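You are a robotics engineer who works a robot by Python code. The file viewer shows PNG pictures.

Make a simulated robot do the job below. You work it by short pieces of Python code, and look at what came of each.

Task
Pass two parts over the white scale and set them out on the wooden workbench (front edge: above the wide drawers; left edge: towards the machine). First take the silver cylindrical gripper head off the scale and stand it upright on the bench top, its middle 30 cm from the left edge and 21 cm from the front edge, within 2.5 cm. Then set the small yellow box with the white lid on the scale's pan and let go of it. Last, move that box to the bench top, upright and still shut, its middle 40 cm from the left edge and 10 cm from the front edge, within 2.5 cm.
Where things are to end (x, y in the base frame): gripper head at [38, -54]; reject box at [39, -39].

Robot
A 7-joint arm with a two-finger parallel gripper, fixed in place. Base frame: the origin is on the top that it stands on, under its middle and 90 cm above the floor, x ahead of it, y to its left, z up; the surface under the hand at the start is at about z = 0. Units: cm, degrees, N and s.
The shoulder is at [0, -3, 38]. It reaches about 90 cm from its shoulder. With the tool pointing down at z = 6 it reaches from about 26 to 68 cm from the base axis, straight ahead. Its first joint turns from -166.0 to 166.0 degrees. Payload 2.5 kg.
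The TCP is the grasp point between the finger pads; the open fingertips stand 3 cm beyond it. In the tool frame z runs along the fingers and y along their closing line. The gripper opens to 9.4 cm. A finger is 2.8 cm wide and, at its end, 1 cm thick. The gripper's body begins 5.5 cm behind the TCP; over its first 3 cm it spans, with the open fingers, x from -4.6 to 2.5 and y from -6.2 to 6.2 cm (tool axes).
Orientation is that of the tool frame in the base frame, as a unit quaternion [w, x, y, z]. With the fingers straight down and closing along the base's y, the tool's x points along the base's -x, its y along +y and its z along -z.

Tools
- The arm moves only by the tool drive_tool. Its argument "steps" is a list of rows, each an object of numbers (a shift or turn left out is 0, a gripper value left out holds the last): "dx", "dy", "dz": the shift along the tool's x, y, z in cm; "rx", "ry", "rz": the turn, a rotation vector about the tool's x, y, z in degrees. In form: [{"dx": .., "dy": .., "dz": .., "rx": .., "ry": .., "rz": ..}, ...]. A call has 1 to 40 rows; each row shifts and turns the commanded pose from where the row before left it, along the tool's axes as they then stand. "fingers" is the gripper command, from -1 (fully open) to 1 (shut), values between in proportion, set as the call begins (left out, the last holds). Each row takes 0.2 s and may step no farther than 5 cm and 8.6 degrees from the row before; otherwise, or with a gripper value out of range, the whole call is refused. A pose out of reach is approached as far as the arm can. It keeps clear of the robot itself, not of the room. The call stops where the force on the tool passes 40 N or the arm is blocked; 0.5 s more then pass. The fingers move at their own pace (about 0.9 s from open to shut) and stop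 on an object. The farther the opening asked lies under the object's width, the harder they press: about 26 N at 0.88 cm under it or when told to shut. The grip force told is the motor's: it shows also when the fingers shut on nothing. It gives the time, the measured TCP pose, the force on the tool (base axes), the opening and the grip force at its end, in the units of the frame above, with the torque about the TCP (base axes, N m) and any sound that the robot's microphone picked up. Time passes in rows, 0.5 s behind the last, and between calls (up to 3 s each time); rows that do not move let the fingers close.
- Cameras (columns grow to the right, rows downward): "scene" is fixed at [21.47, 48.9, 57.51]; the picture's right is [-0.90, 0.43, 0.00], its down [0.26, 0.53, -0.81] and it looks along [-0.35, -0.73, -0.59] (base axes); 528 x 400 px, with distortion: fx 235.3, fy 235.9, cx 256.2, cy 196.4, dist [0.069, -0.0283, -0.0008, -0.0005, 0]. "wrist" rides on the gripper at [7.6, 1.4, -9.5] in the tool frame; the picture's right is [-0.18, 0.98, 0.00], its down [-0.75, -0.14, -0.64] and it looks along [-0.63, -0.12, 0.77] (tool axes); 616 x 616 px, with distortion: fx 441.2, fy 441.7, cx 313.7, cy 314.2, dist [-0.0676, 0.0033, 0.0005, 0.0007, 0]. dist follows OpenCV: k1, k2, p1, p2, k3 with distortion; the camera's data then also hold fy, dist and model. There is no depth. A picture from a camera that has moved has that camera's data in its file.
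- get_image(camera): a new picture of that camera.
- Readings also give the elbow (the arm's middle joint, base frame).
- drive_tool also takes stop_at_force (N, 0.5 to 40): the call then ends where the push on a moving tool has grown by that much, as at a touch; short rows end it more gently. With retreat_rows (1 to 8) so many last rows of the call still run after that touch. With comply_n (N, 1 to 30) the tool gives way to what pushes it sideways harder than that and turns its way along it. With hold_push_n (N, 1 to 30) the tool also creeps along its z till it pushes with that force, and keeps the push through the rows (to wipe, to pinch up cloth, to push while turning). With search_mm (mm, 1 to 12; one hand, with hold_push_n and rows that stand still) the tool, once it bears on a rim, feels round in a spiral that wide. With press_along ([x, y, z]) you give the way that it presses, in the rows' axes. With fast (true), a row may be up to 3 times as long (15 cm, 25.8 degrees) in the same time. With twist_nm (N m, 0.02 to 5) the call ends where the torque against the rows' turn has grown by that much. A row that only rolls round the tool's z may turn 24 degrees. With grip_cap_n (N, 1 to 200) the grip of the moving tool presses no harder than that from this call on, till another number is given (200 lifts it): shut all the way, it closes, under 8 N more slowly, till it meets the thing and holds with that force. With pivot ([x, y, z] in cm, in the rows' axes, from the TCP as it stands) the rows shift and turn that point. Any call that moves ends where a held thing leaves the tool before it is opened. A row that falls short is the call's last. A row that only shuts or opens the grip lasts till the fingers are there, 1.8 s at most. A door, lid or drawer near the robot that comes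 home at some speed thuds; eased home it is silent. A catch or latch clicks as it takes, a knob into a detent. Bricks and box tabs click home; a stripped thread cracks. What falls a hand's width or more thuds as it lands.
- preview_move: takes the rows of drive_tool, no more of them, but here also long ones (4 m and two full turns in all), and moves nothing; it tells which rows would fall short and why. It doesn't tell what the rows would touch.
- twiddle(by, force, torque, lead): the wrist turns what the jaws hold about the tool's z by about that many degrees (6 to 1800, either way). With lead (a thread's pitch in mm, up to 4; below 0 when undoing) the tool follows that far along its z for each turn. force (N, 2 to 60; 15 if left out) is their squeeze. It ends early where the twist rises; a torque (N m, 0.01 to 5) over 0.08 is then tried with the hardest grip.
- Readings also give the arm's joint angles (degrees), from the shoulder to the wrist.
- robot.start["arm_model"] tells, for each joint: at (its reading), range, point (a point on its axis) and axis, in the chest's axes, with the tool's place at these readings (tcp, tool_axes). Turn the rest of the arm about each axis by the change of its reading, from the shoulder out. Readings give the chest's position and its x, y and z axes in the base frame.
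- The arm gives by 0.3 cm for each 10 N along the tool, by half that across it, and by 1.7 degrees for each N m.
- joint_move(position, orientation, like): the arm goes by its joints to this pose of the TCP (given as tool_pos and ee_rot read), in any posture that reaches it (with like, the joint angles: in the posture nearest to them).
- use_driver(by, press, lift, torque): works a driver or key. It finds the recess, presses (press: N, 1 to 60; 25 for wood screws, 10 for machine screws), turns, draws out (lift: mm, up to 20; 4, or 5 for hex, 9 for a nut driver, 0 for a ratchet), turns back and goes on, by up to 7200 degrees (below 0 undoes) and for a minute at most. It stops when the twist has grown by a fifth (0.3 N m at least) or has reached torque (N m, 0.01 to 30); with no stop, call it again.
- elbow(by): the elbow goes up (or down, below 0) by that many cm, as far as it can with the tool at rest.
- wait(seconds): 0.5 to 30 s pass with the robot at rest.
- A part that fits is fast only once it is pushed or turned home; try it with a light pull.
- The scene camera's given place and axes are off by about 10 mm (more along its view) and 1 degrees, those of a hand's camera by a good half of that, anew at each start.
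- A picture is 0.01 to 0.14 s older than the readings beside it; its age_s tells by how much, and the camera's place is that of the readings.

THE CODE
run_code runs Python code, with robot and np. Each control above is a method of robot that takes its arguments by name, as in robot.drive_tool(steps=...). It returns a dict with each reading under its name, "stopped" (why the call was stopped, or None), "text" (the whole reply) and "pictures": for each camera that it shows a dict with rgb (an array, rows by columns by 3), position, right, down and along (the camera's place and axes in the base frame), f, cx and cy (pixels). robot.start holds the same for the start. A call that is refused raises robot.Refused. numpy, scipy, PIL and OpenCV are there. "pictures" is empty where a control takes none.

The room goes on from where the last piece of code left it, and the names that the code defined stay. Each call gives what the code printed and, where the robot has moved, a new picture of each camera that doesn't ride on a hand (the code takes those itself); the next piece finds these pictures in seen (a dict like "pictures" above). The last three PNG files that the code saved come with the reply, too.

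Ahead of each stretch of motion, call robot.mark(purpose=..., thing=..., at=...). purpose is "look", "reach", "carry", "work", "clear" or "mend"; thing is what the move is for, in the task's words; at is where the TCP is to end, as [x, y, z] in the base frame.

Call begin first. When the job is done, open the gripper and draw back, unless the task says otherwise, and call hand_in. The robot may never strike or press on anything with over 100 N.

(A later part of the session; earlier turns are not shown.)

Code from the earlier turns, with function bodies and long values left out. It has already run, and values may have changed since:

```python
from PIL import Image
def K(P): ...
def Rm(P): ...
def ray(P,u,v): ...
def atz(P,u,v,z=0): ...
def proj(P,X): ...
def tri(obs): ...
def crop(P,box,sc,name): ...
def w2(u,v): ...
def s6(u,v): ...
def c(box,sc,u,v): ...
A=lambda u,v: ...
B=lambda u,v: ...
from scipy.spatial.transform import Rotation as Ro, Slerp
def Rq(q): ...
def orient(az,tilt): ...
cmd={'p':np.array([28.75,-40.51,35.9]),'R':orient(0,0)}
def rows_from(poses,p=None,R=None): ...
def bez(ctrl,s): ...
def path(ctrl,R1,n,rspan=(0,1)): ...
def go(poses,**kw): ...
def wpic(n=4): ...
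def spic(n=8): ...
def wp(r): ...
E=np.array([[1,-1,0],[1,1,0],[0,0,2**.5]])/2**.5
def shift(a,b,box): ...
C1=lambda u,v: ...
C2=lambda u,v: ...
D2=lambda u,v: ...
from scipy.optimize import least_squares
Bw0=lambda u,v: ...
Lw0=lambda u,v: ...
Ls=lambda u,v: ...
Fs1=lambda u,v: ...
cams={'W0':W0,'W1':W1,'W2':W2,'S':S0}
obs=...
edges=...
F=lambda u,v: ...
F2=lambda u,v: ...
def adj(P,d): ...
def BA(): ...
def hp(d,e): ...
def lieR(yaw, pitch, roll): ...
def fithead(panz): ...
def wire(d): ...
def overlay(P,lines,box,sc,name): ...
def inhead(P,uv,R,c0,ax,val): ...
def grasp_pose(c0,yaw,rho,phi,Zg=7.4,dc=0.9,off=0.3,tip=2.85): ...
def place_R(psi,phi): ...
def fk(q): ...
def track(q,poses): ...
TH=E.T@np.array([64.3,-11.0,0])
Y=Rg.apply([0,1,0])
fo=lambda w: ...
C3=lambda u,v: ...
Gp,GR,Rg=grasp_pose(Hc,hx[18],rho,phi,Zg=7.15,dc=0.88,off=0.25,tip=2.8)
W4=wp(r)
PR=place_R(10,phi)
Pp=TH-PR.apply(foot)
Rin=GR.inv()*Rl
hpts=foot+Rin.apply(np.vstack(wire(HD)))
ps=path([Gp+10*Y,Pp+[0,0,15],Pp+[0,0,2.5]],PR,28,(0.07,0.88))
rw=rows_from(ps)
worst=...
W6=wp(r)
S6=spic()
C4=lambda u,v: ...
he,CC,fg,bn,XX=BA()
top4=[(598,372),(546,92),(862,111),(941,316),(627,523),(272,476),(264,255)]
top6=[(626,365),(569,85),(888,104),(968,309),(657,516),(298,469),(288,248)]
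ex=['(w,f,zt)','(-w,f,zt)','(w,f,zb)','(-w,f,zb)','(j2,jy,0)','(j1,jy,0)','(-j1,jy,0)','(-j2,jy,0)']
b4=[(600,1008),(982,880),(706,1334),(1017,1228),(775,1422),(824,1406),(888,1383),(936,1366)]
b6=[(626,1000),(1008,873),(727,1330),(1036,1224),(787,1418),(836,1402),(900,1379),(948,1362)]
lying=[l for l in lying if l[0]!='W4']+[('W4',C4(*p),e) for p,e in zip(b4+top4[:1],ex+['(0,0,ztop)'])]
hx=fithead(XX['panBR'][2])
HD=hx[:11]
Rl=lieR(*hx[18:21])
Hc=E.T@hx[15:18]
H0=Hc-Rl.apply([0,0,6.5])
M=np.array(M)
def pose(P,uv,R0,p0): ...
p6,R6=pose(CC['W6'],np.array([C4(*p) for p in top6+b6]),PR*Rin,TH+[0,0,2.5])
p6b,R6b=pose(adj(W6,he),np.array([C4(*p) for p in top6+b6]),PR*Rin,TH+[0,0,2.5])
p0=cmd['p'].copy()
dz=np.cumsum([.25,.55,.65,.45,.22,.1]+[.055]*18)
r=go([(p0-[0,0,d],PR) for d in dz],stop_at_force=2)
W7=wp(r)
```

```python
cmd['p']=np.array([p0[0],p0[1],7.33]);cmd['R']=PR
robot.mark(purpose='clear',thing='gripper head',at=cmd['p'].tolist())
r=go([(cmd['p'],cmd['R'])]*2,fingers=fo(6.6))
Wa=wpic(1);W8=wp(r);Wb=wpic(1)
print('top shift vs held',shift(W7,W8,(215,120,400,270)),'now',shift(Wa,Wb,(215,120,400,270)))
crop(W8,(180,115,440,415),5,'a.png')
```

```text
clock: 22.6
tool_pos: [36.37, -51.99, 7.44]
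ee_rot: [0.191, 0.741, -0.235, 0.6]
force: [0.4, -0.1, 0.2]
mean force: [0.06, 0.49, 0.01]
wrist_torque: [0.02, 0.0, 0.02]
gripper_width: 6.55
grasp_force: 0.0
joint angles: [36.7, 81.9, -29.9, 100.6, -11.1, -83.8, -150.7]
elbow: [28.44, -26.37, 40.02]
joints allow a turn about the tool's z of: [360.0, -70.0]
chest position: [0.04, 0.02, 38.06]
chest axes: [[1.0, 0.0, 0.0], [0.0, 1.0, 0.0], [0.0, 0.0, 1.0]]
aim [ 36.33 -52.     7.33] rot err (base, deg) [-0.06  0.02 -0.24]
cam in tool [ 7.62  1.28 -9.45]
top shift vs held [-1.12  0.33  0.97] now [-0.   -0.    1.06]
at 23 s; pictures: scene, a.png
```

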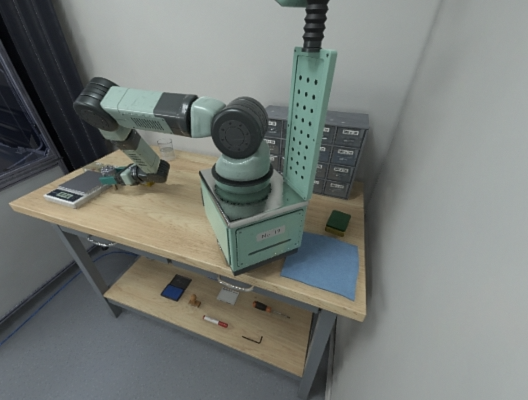

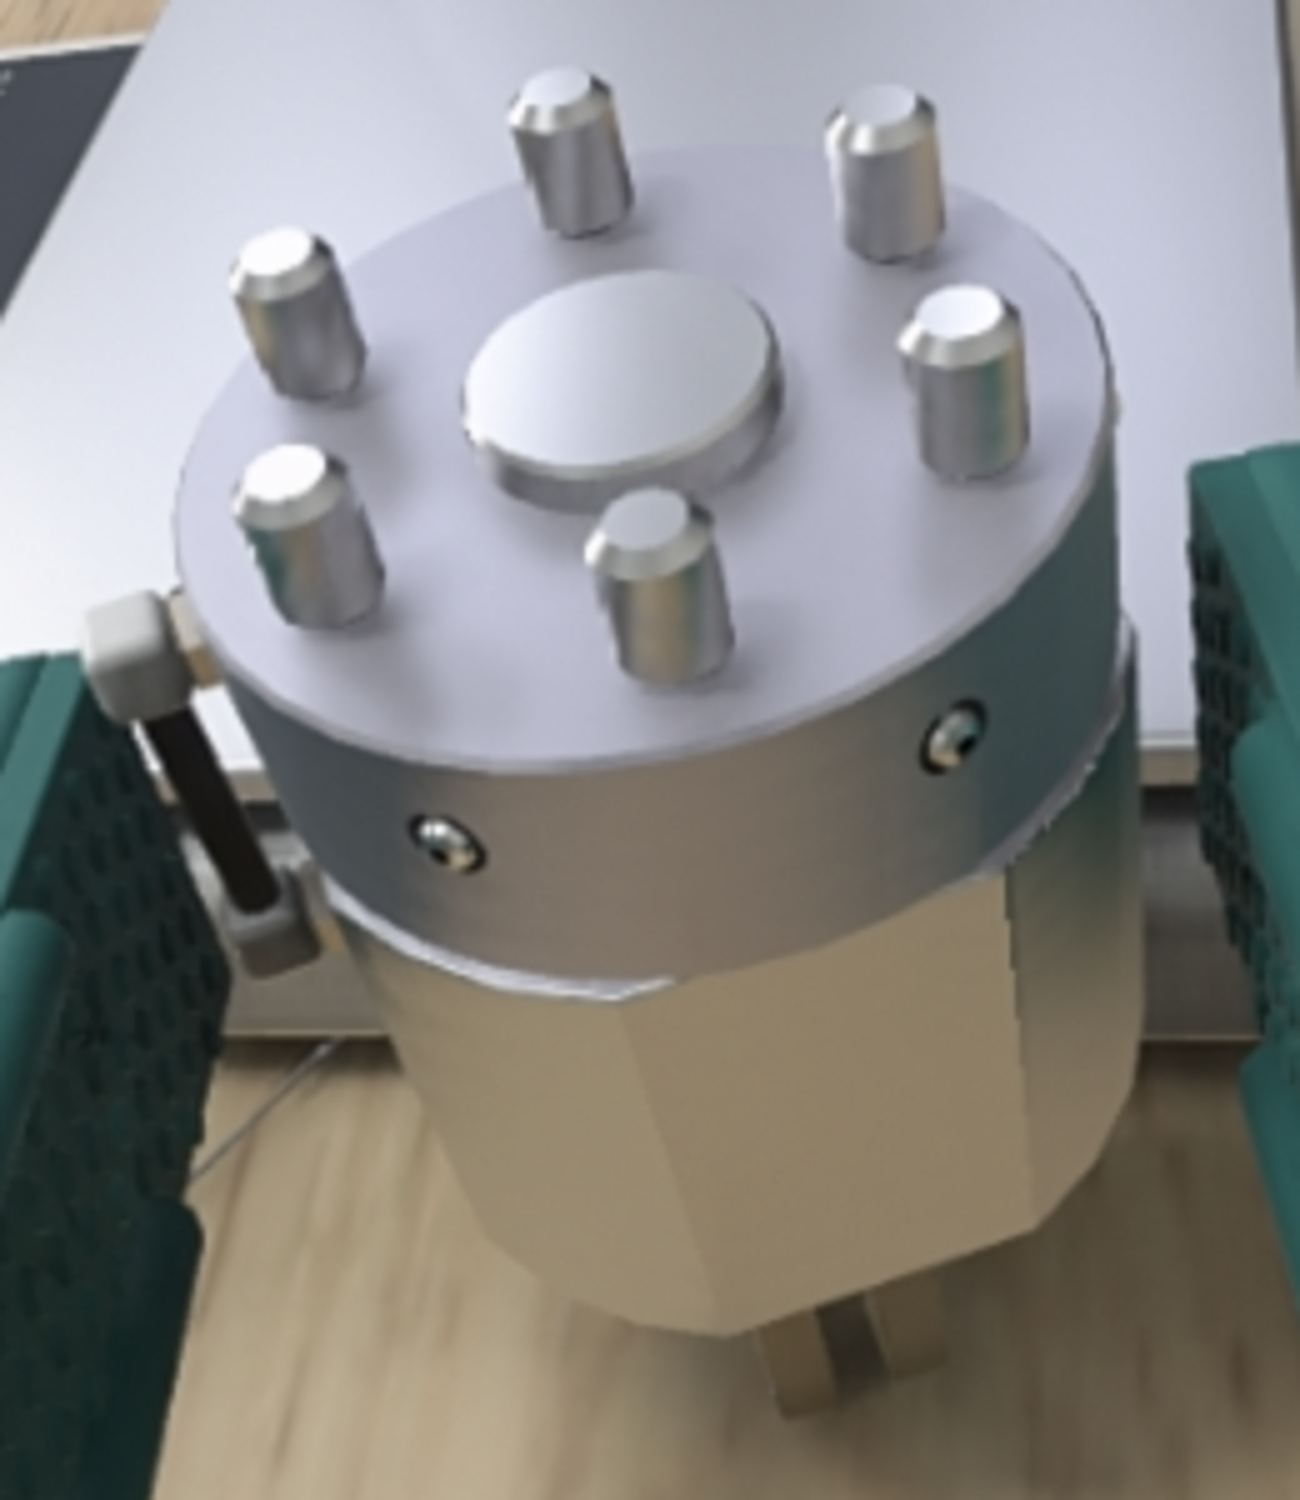

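```python
HP=E.T@np.array([64.45,-10.9,0])
def boxpts(x,y,z,n=5): return np.array([[a,b,c_] for a in np.linspace(*x,n) for b in np.linspace(*y,n) for c_ in np.linspace(*z,n)])
def handpts(w):
    return np.vstack([boxpts((-1.5,1.5),(w/2,w/2+1),(0,3)),boxpts((-1.5,1.5),(-w/2,-w/2-1),(0,3)),boxpts((-1.7,1.7),(w/2,w/2+1.8),(-5.5,0)),boxpts((-1.7,1.7),(-w/2,-w/2-1.8),(-5.5,0)),
      boxpts((-4.6,2.5),(-6.2,6.2),(-8.5,-5.5),9),boxpts((-5,5),(-6.5,6.5),(-24,-8.5),9),boxpts((5,10),(-1.2,4),(-13,-8.2))])
def clear_head(poses,pts):
    o=[]
    for p,R in poses:
        q=p+R.apply(pts)-HP; o.append(np.hypot(np.maximum(0,np.hypot(q[:,0],q[:,1])-2.6),np.maximum(0,q[:,2]-10.9)).min())
    return np.array(o)
RB=orient(-45,15); zB=RB.apply([0,0,1])
BC=E.T@np.array([57.12,-20.48,0])
GB=BC+[0,0,1.7]-1.7*zB
pre=GB-8*zB
qa=np.array(r['joint angles']); qb=track([52,45,-12,100,10,25,-18],[(pre,RB)])[0,:7]; print(qb)
def trap(t,a=.2):
    t=np.clip(t,0,1);v=1/(1-a)
    return np.where(t<a,v*t*t/(2*a),np.where(t>1-a,1-v*(1-t)**2/(2*a),v*(t-a/2)))
n=32; pz=PR.apply([0,0,1]); pa=cmd['p'].copy()
ctrl=[pa,pa-16*pz+[0,0,2],E.T@np.array([52,-13,24]),pre-12*zB,pre]
ps=[]
Ra,Rb=fk(qa)[1],fk(qb)[1]
for i in range(1,n+1):
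    t=i/n; s=float(trap((t-.14)/.84,.15))
    R=fk(qa+(qb-qa)*s)[1]*Ro.from_rotvec((Ra.inv()*PR).as_rotvec()*(1-s)+(Rb.inv()*RB).as_rotvec()*s)
    ps.append((bez(ctrl,float(trap(t,.12))),R))
rw=rows_from(ps)
print(max(np.linalg.norm([x['rx'],x['ry'],x['rz']]) for x in rw),robot.preview_move(steps=rw)['text'])
print(clear_head(ps,handpts(8)))
print(np.array([(p+R.apply(handpts(8)))[:,2].min() for p,R in ps]))
print(np.array([E@p for p,R in ps])[::2]); print(track(qa,ps)[::2].round(0))
```

```text
[ 68.72  52.74   3.51  97.63   9.73  15.99 -30.94]
8.489229090125553 every row is in reach
[ 1.23  1.23  1.4   2.12  3.16  4.23  5.08  5.81  6.43  6.99  7.57  8.17
  8.78  9.37  9.93 10.45 10.91 11.31 11.65 11.77 11.5  11.14 10.7  10.19
  9.59  8.88  8.14  7.45  6.92  6.55  6.34  6.29]
[ 4.07  4.38  4.92  5.72  6.63  7.48  8.25  8.96  9.66 10.41 11.15 11.56
 11.97 12.37 12.74 13.1  13.41 13.68 13.9  14.04 13.97 13.73 13.41 13.01
 12.51 11.9  11.18 10.3   9.32  8.53  7.99  7.78]
[[ 62.18 -11.13   7.43]
 [ 60.1  -11.5    8.27]
 [ 57.05 -12.08  10.  ]
 [ 54.75 -12.6   11.93]
 [ 53.18 -13.12  13.86]
 [ 52.2  -13.68  15.67]
 [ 51.67 -14.31  17.25]
 [ 51.46 -15.02  18.5 ]
 [ 51.5  -15.83  19.34]
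 [ 51.7  -16.71  19.7 ]
 [ 52.01 -17.63  19.53]
 [ 52.42 -18.53  18.77]
 [ 52.9  -19.36  17.4 ]
 [ 53.47 -20.02  15.4 ]
 [ 54.13 -20.41  12.89]
 [ 54.55 -20.48  11.28]]
[[  37.   82.  -30.  101.  -11.  -84. -151.    0.]
 [  37.   81.  -31.  106.  -12.  -88. -151.    0.]
 [  37.   78.  -32.  113.  -13.  -93. -151.    0.]
 [  37.   74.  -31.  120.  -14.  -93. -148.    0.]
 [  38.   67.  -28.  126.  -12.  -87. -141.    0.]
 [  39.   59.  -24.  131.   -9.  -78. -131.    0.]
 [  41.   52.  -20.  133.   -5.  -66. -122.    0.]
 [  44.   46.  -17.  133.   -1.  -54. -112.    0.]
 [  47.   41.  -13.  131.    4.  -42. -103.    0.]
 [  50.   39.  -10.  127.    9.  -31.  -95.    0.]
 [  54.   38.   -7.  123.   15.  -20.  -87.    0.]
 [  57.   39.   -5.  118.   21.  -10.  -80.    0.]
 [  58.   41.   -5.  113.   28.   -0.  -74.    0.]
 [  59.   45.   -7.  107.   34.    9.  -66.    0.]
 [  59.   50.   -9.  101.   38.   17.  -59.    0.]
 [  60.   53.   -9.   98.   40.   19.  -56.    0.]]
at 23 s; pictures: scene
```

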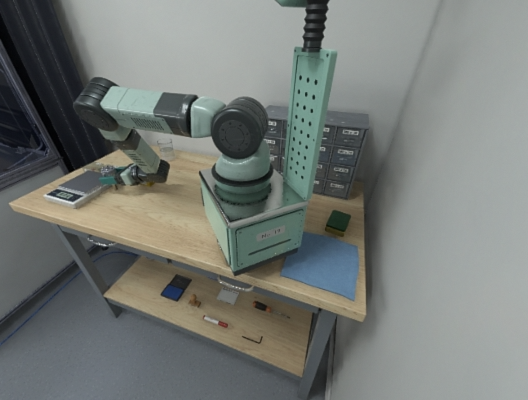

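```python
robot.mark(purpose='reach',thing='small yellow box with the white lid',at=GB.tolist())
r=go(ps,fingers=fo(8.2))
W9=wp(r);S9=spic()
Image.fromarray(W9['rgb']).resize((1232,1232),Image.LANCZOS).save('w1.png')
crop(S9,(60,120,200,215),10,'b.png')
lid=np.array([XX[n] for n in ['lid1','lid2','lid3','lid4','lid1']])
overlay(adj(W9,he),[lid],(0,0,616,616),2,'a.png')
```

```text
clock: 29.4
tool_pos: [24.09, -53.01, 11.33]
ee_rot: [0.121, 0.381, 0.915, -0.051]
force: [0.2, -0.9, 0.0]
wrist_torque: [-0.02, 0.0, -0.01]
gripper_width: 8.16
grasp_force: 0.1
joint angles: [59.6, 52.8, -9.3, 97.8, 39.6, 19.4, -55.6]
elbow: [15.41, -30.3, 57.17]
joints allow a turn about the tool's z of: [250.0, -200.0]
chest position: [0.04, 0.02, 38.06]
chest axes: [[1.0, 0.0, 0.0], [0.0, 1.0, 0.0], [0.0, 0.0, 1.0]]
aim [ 24.13 -53.1   11.07] rot err (base, deg) [-0.11 -0.02 -0.22]
cam in tool [ 7.52  1.5  -9.39]
at 29 s; pictures: scene, w1.png, b.png, a.png
```

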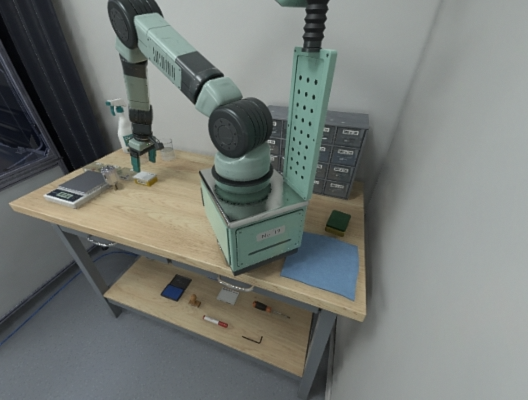

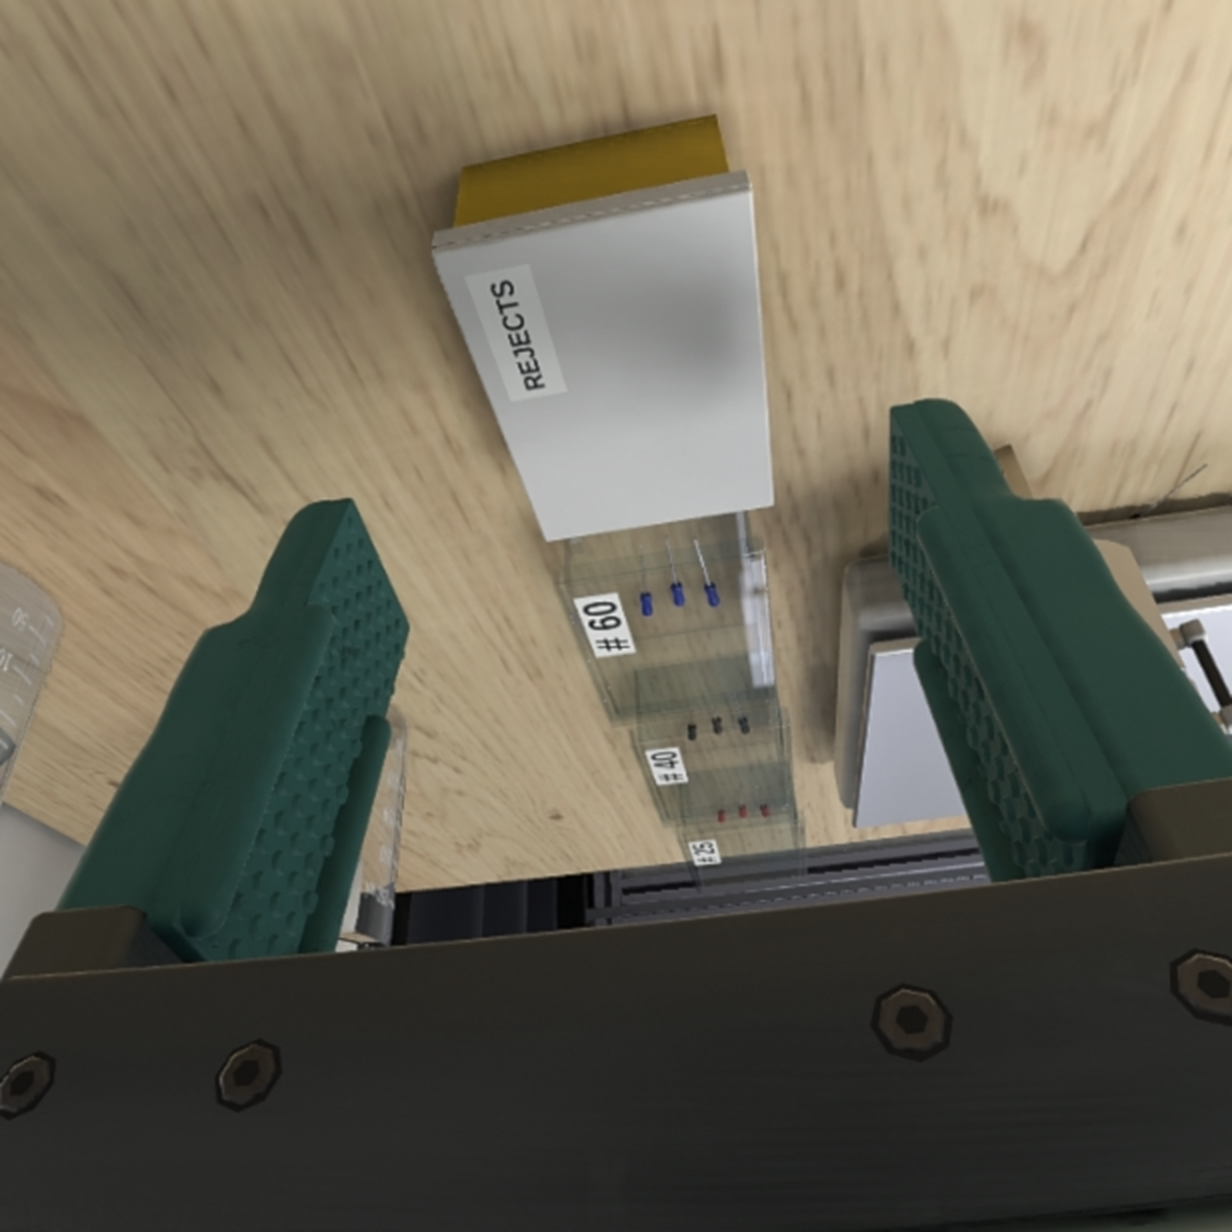

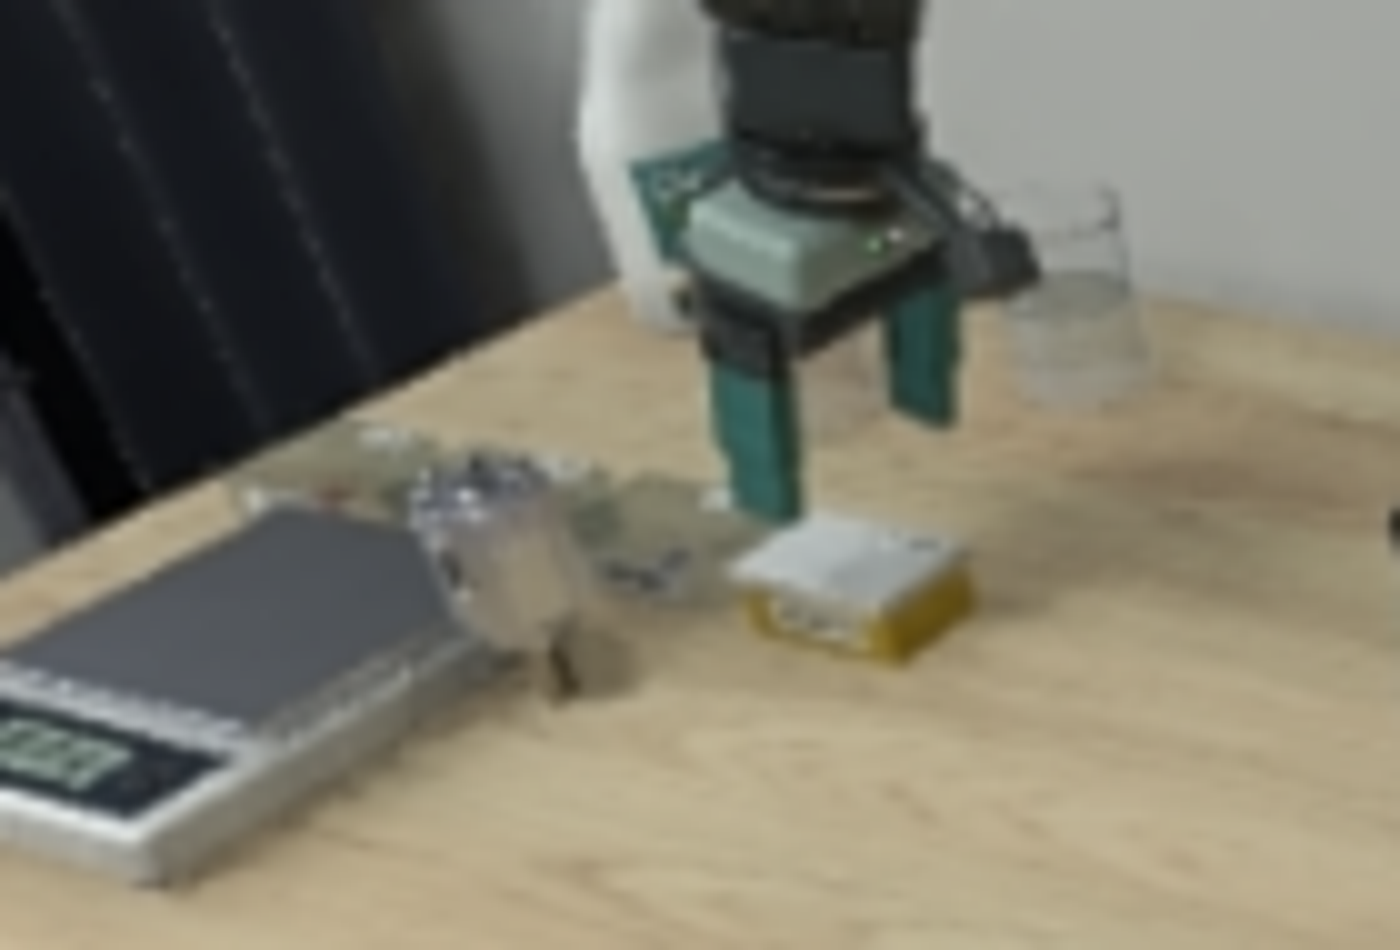

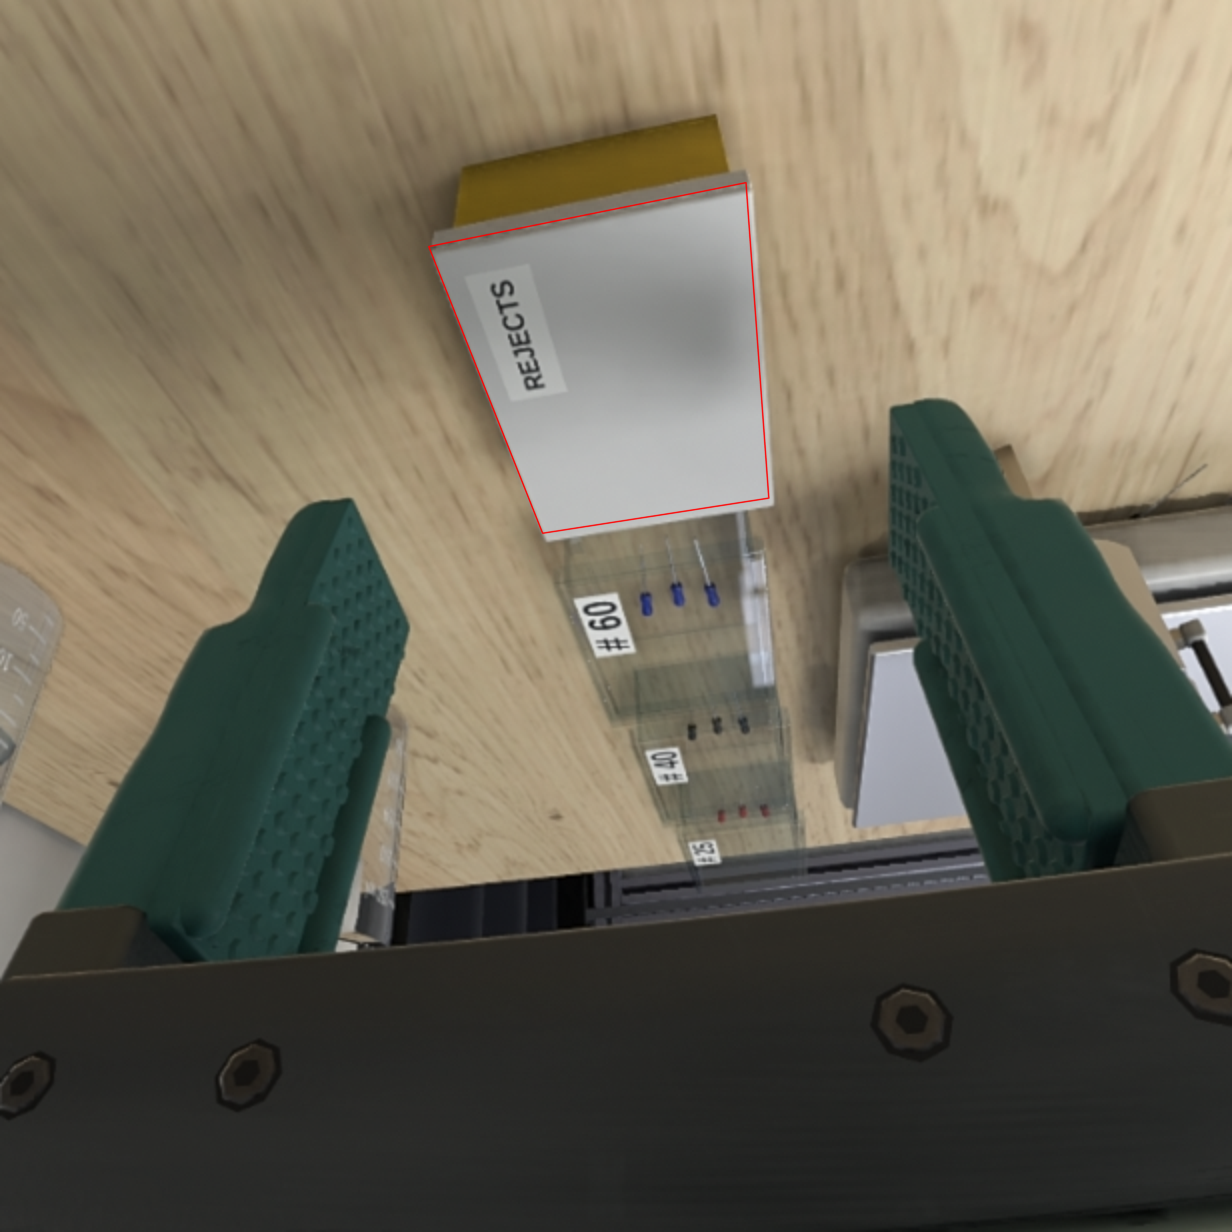

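```python
crop(W9,(200,45,400,160),7,'a.png')
crop(W6,(450,60,616,300),6,'b.png')
crop(W8,(440,0,616,440),3,'c.png')
P9=adj(W9,he)
for nm,p,z in [('b1',(463,168),0),('b2',(716,115),0),('l1',(432,252),3.13),('l2',(751,187),3.13),('l3',(773,505),3.13),('l4',(546,541),3.13),('s1',(435,233),2.6),('s2',(746,170),2.6),('e1',(453,228),2.2),('e2',(730,172),2.2)]: print(nm,E@atz(P9,*w2(*p),z))
```

```text
b1 [ 53.3  -22.99   0.  ]
b2 [ 53.29 -17.79   0.  ]
l1 [ 53.18 -23.32   3.13]
l2 [ 53.14 -17.51   3.13]
l3 [ 61.5  -17.52   3.13]
l4 [ 61.52 -23.33   3.13]
s1 [ 53.12 -23.29   2.6 ]
s2 [ 53.11 -17.53   2.6 ]
e1 [ 53.32 -23.04   2.2 ]
e2 [ 53.31 -17.78   2.2 ]
at 29 s; pictures: a.png, b.png, c.png
```

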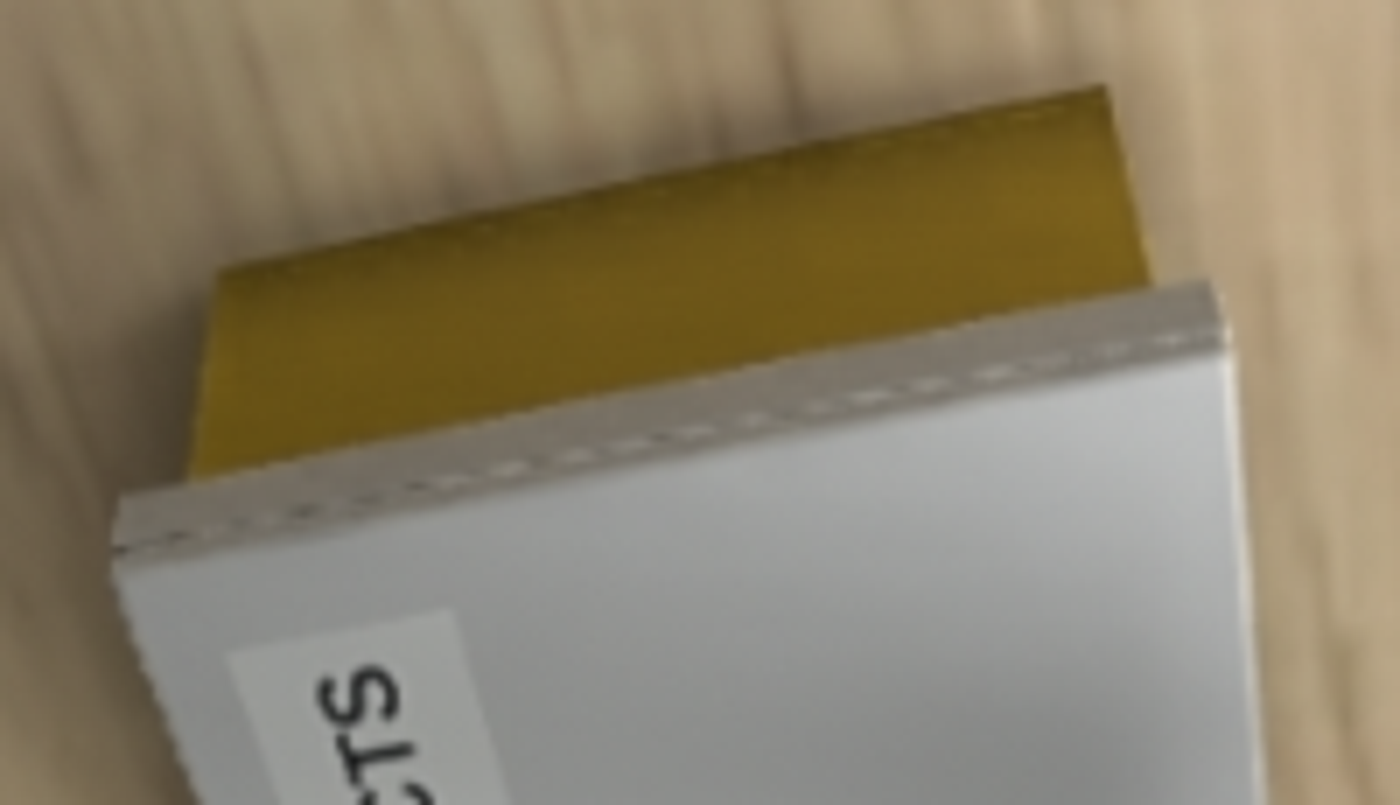

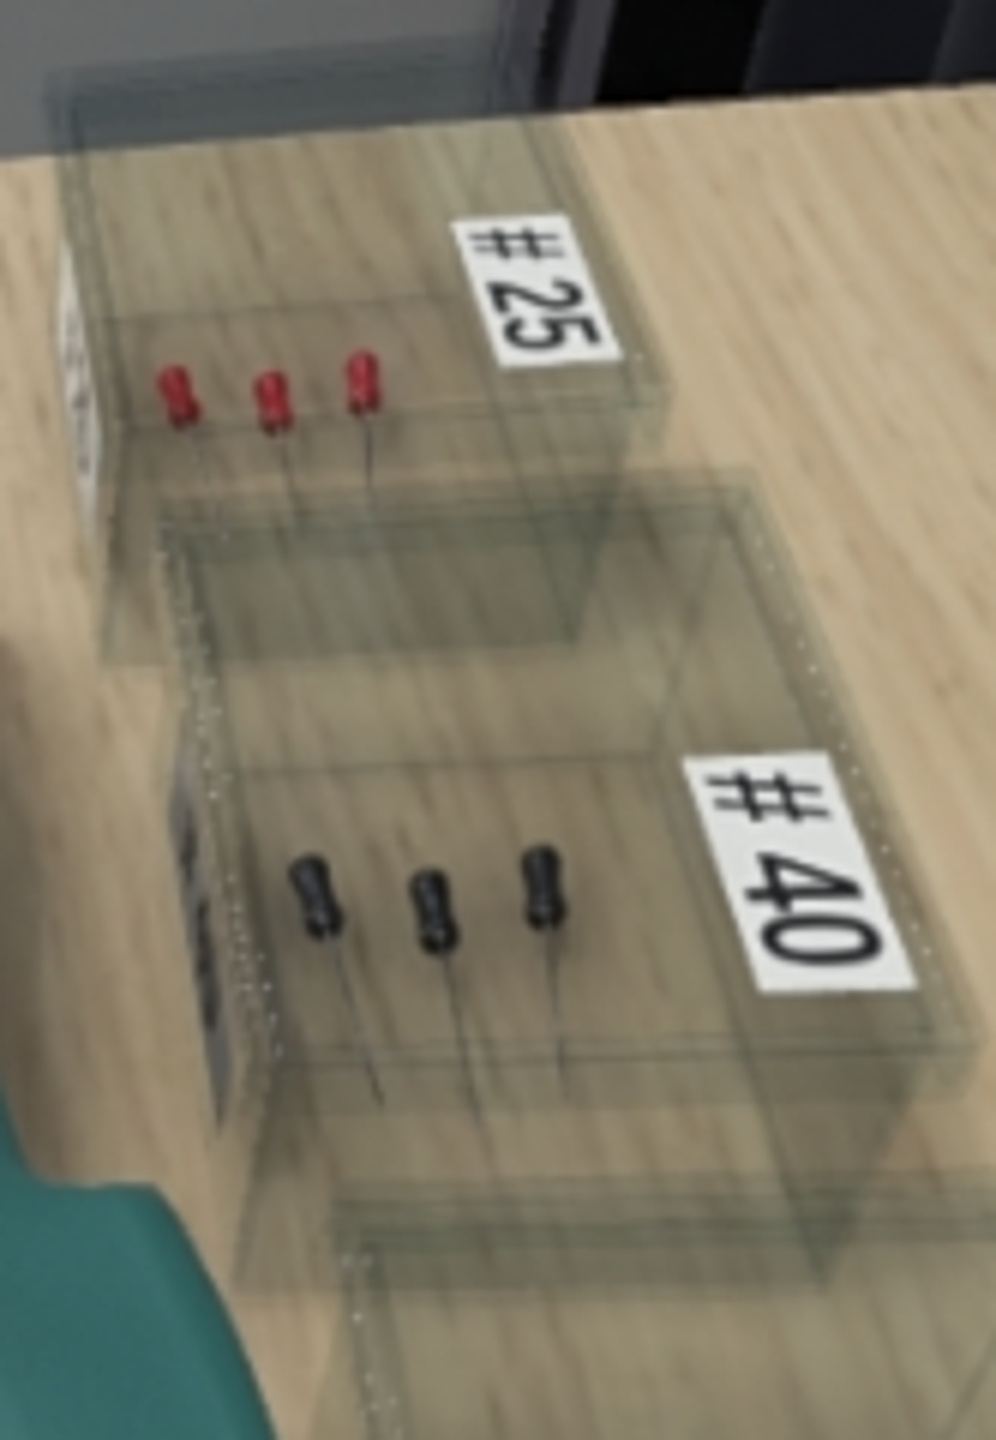

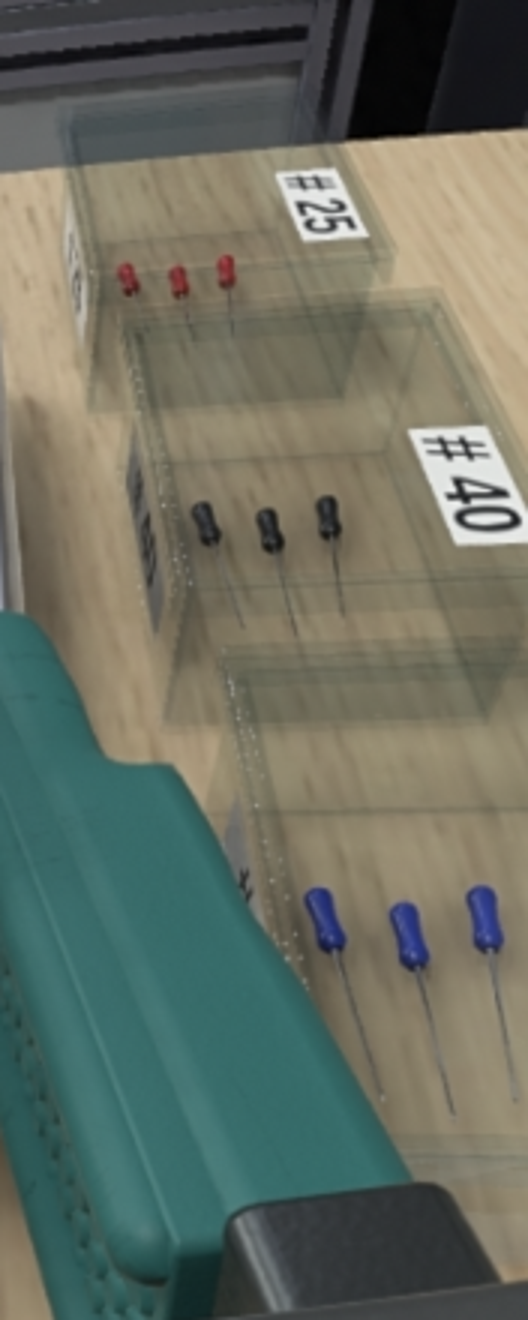

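```python
th=15
RT=Ro.from_rotvec(-th*E[0],degrees=True)*orient(-45,15); xT,yT,zT=RT.as_matrix().T
Aw=E.T@np.array([56.9,-17.83,0.62]); Bw=E.T@np.array([56.9,-23.3,3.15])
wB=(Aw-Bw)@yT; GB=Aw-RT.apply([1.4,wB/2,2.75])
print('width',wB,'grasp',E@GB,'B in tool',RT.inv().apply(Bw-GB))
ps=path([GB-6*zT,GB-3*zT,GB],RT,12,(0,0.55))
hp_=handpts(7.5)
print(clear_head(ps,hp_)); print(max(np.linalg.norm([x['rx'],x['ry'],x['rz']]) for x in rows_from(ps)))
tips=np.vstack([boxpts((-1.4,1.4),(s*3.75,s*4.7),(0,2.75),9) for s in (1,-1)])
def clear_box(p,R):
    q=(p+R.apply(tips))@E.T-[57.25,-20.44,0]
    return min(np.linalg.norm(np.maximum(0,np.abs(q-[0,0,2.85])-[4.15,2.9,.3]),axis=1).min(),np.linalg.norm(np.maximum(0,np.abs(q-[0,0,1.3])-[3.9,2.62,1.3]),axis=1).min()),q[:,2].min()
cb=np.array([clear_box(*x) for x in ps]);print(cb.T)
# reach check for the pan
PP=GB+E.T@np.array([75-57.25,-7.5+20.44,4.02])
print(robot.preview_move(steps=rows_from(ps+[(GB+[0,0,14],RT),(PP+[0,0,10],RT),(PP,RT)]))['text'],clear_head([(PP,RT)],hp_),track(r['joint angles'],[(GB,RT),(GB+[0,0,14],RT),(PP+[0,0,10],RT),(PP,RT)]))
assert cb[:,0].min()>0.6 and clear_head(ps,hp_).min()>2
robot.mark(purpose='reach',thing='small yellow box with the white lid',at=GB.tolist())
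r=go(ps,fingers=fo(7.5),stop_at_force=4)
W10=wp(r)
Image.fromarray(W10['rgb']).resize((1232,1232),Image.LANCZOS).save('w1.png')
```

```text
width 5.938426453910585 grasp [ 57.54 -19.92   4.3 ] B in tool [ 1.13 -2.97  1.76]
[6.3  5.99 5.57 5.13 4.4  3.17 2.33 1.92 1.74 1.62 1.54 1.52]
3.377525252525252
[[4.88 4.62 4.17 3.5  2.63 1.69 1.12 0.97 0.77 0.74 0.74 0.74]
 [7.94 7.6  7.01 6.17 5.12 3.98 2.97 2.09 1.33 0.72 0.32 0.17]]
every row is in reach [3.32] [[ 44.6   65.77 -21.11  91.24  41.2    9.67 -47.56   0.05]
 [ 36.96  50.85 -32.54  96.31  35.39  22.92 -42.99   0.04]
 [ 32.82  76.23 -40.74  39.52  28.77  55.4  -10.04   0.33]
 [ 35.58  88.12 -40.37  30.02  29.39  52.29  -5.73   0.07]]
Traceback (most recent call last):
  File "code27", line 18, in <module>
    assert cb[:,0].min()>0.6 and clear_head(ps,hp_).min()>2
           ^^^^^^^^^^^^^^^^^^^^^^^^^^^^^^^^^^^^^^^^^^^^^^^^
AssertionError
at 29 s; pictures: scene
```

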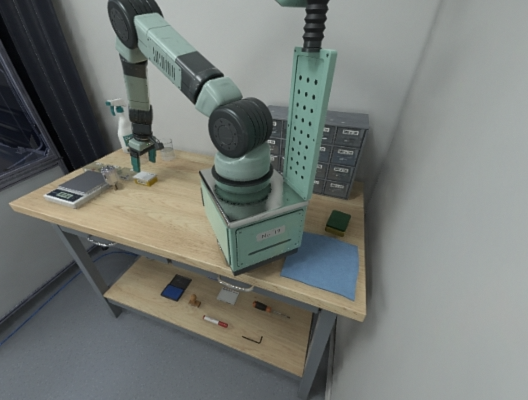

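```python
Aw=E.T@np.array([56.3,-17.83,0.64]); GB=Aw-RT.apply([1.4,wB/2,2.75])
ps=path([GB-6*zT,GB-3*zT,GB],RT,12,(0,0.55))
cb=np.array([clear_box(*x) for x in ps]);print(cb.min(0),clear_head(ps,hp_).min())
assert cb[:,0].min()>0.6 and clear_head(ps,hp_).min()>2
robot.mark(purpose='reach',thing='small yellow box with the white lid',at=GB.tolist())
r=go(ps,fingers=fo(7.5),stop_at_force=4)
W10=wp(r)
Image.fromarray(W10['rgb']).resize((1232,1232),Image.LANCZOS).save('w1.png')
```

```text
[0.74 0.19] 2.0868023766217862
clock: 33.3
tool_pos: [26.08, -54.18, 4.43]
ee_rot: [0.069, 0.361, 0.915, -0.169]
force: [-0.7, 0.0, 0.0]
wrist_torque: [0.03, -0.01, -0.03]
gripper_width: 7.45
grasp_force: 0.2
joint angles: [45.3, 64.8, -20.0, 92.8, 38.8, 8.4, -46.1]
elbow: [23.47, -28.4, 49.92]
joints allow a turn about the tool's z of: [250.0, -220.0]
chest position: [0.04, 0.02, 38.06]
chest axes: [[1.0, 0.0, 0.0], [0.0, 1.0, 0.0], [0.0, 0.0, 1.0]]
aim [ 26.18 -54.35   4.32] rot err (base, deg) [ 0.06  0.1  -0.07]
cam in tool [ 7.52  1.59 -9.58]
at 33 s; pictures: scene, w1.png
```

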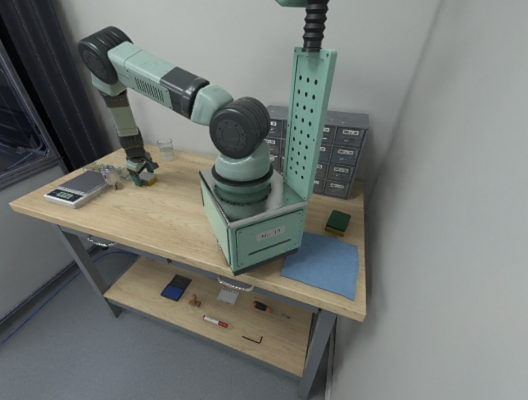

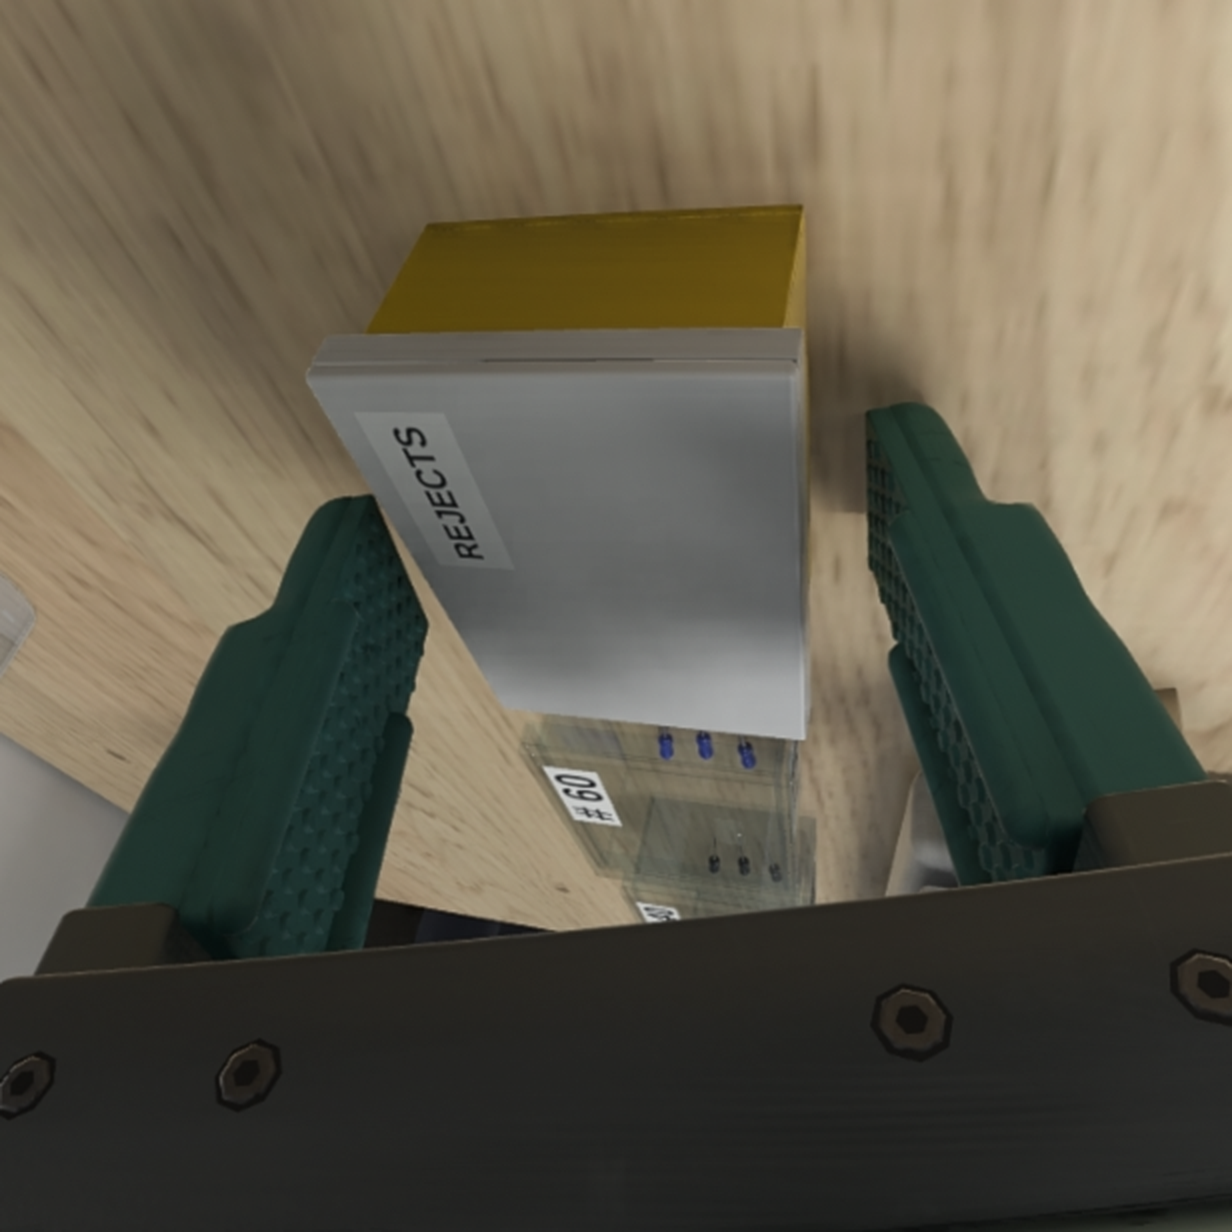

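```python
robot.mark(purpose='reach',thing='small yellow box with the white lid',at=GB.tolist())
r=go([(cmd['p'],cmd['R'])],fingers=1,grip_cap_n=6)
W11=wp(r)
Image.fromarray(W11['rgb']).resize((1232,1232),Image.LANCZOS).save('w1.png')
```

```text
clock: 38.5
tool_pos: [26.1, -54.2, 4.42]
ee_rot: [0.069, 0.361, 0.915, -0.169]
force: [0.1, -0.4, 0.8]
mean force: [-0.06, 0.11, -0.05]
wrist_torque: [0.03, -0.02, -0.01]
gripper_width: 5.95
grasp_force: 6.0
joint angles: [45.3, 64.8, -20.0, 92.8, 38.8, 8.4, -46.0]
elbow: [23.47, -28.4, 49.92]
joints allow a turn about the tool's z of: [250.0, -220.0]
chest position: [0.04, 0.02, 38.06]
chest axes: [[1.0, 0.0, 0.0], [0.0, 1.0, 0.0], [0.0, 0.0, 1.0]]
aim [ 26.18 -54.35   4.32] rot err (base, deg) [ 0.06  0.1  -0.07]
cam in tool [ 7.53  1.59 -9.58]
at 39 s; pictures: scene, w1.png
```

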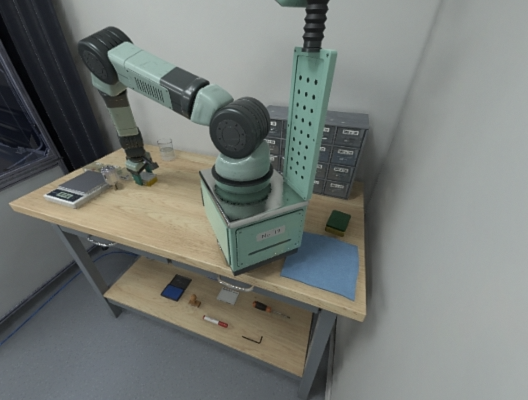

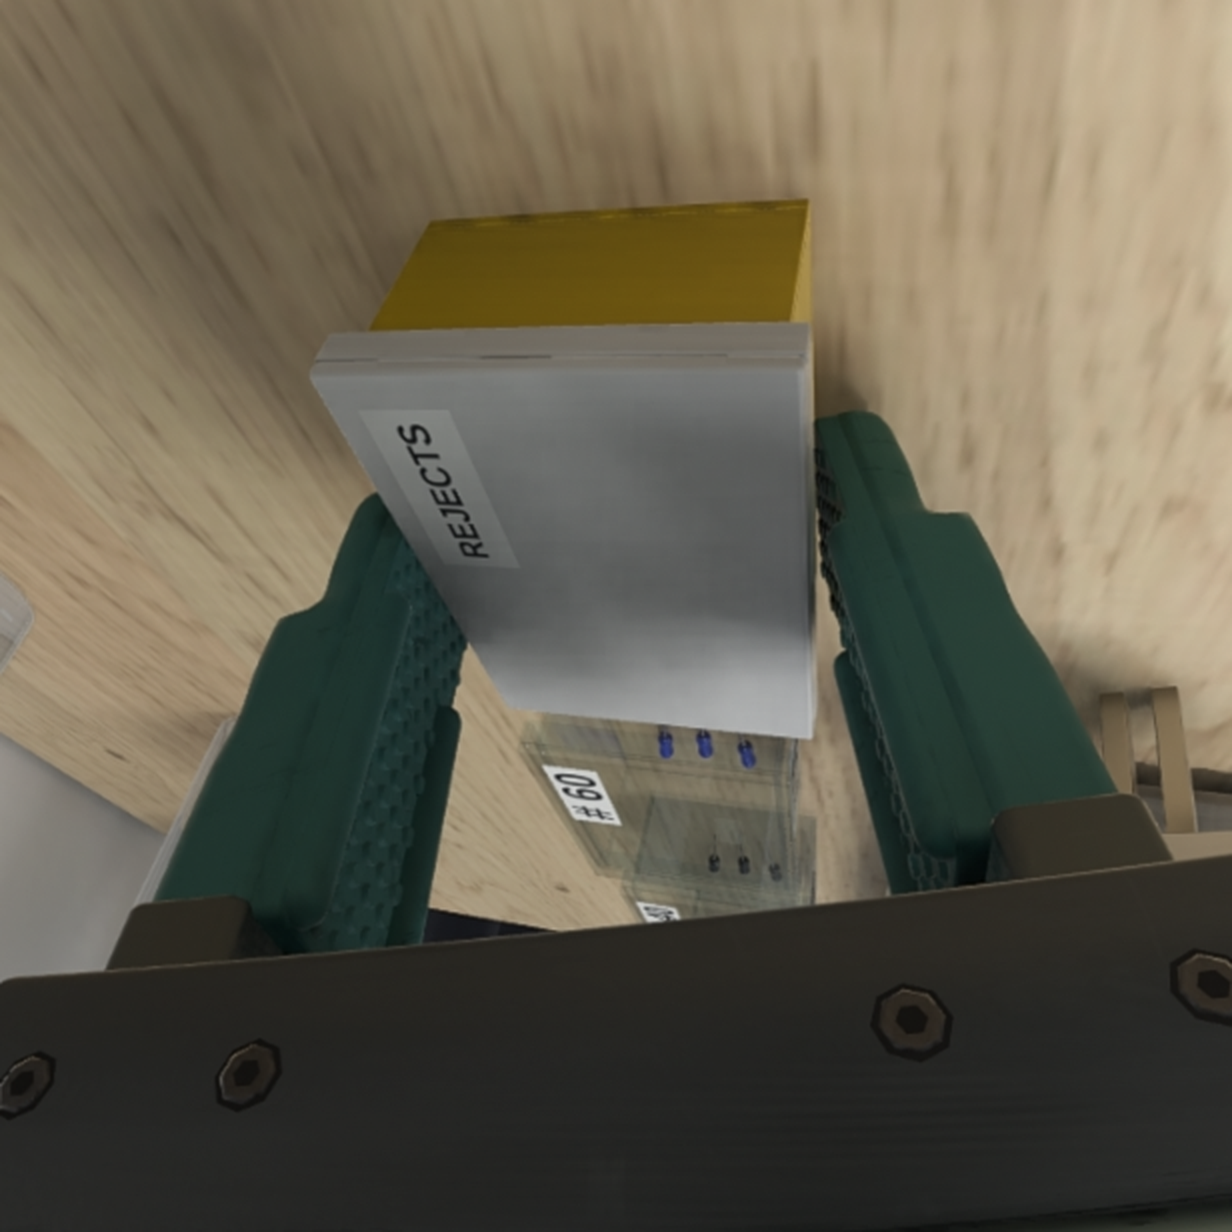

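```python
B0=E.T@np.array([57.2,-20.38,0])
bpts=RT.inv().apply(B0+boxpts((-4.15,4.15),(-2.9,2.9),(0,3.15),9)@E-GB)
allp=np.vstack([handpts(5.95),bpts])
PP=GB+E.T@np.array([74.7,-7.6,4.02])-B0
ps=path([GB+E.T@np.array([-2,-2,19]),PP+E.T@np.array([0,-9,19]),PP+[0,0,7],PP+[0,0,1.0]],RT,22)
ch=clear_head(ps,allp);print(ch)
print(np.array([E@(p-GB+B0) for p,R in ps])[::2].round(1).tolist())
pv=robot.preview_move(steps=rows_from(ps+[(PP-[0,0,.4],RT)]))['text'];print(pv)
print(track(r['joint angles'],ps)[:,[3,7]].T)
```

```text
[2.12 2.19 2.27 2.79 4.02 4.49 4.4  3.97 4.3  4.99 5.52 5.66 5.2  4.14
 3.14 2.74 3.11 3.37 3.47 3.5  3.51 3.51]
[[57.2, -20.4, 0.2], [57.1, -20.6, 2.0], [57.3, -20.7, 5.3], [58.4, -20.6, 9.5], [61.2, -19.7, 13.7], [65.5, -17.6, 16.3], [69.9, -14.5, 16.1], [72.9, -11.4, 13.5], [74.3, -9.1, 10.1], [74.7, -7.9, 7.1], [74.7, -7.6, 5.3]]
every row is in reach
[[92.83 93.39 94.14 94.86 95.28 95.1  94.02 91.77 88.18 83.26 77.23 70.51
  63.7  57.36 51.91 47.54 44.23 41.83 40.16 39.02 38.3  38.03]
 [ 0.    0.    0.    0.    0.01  0.01  0.01  0.01  0.02  0.02  0.02  0.02
   0.02  0.02  0.02  0.02  0.02  0.01  0.01  0.01  0.    0.  ]]
at 41 s; pictures: scene
```

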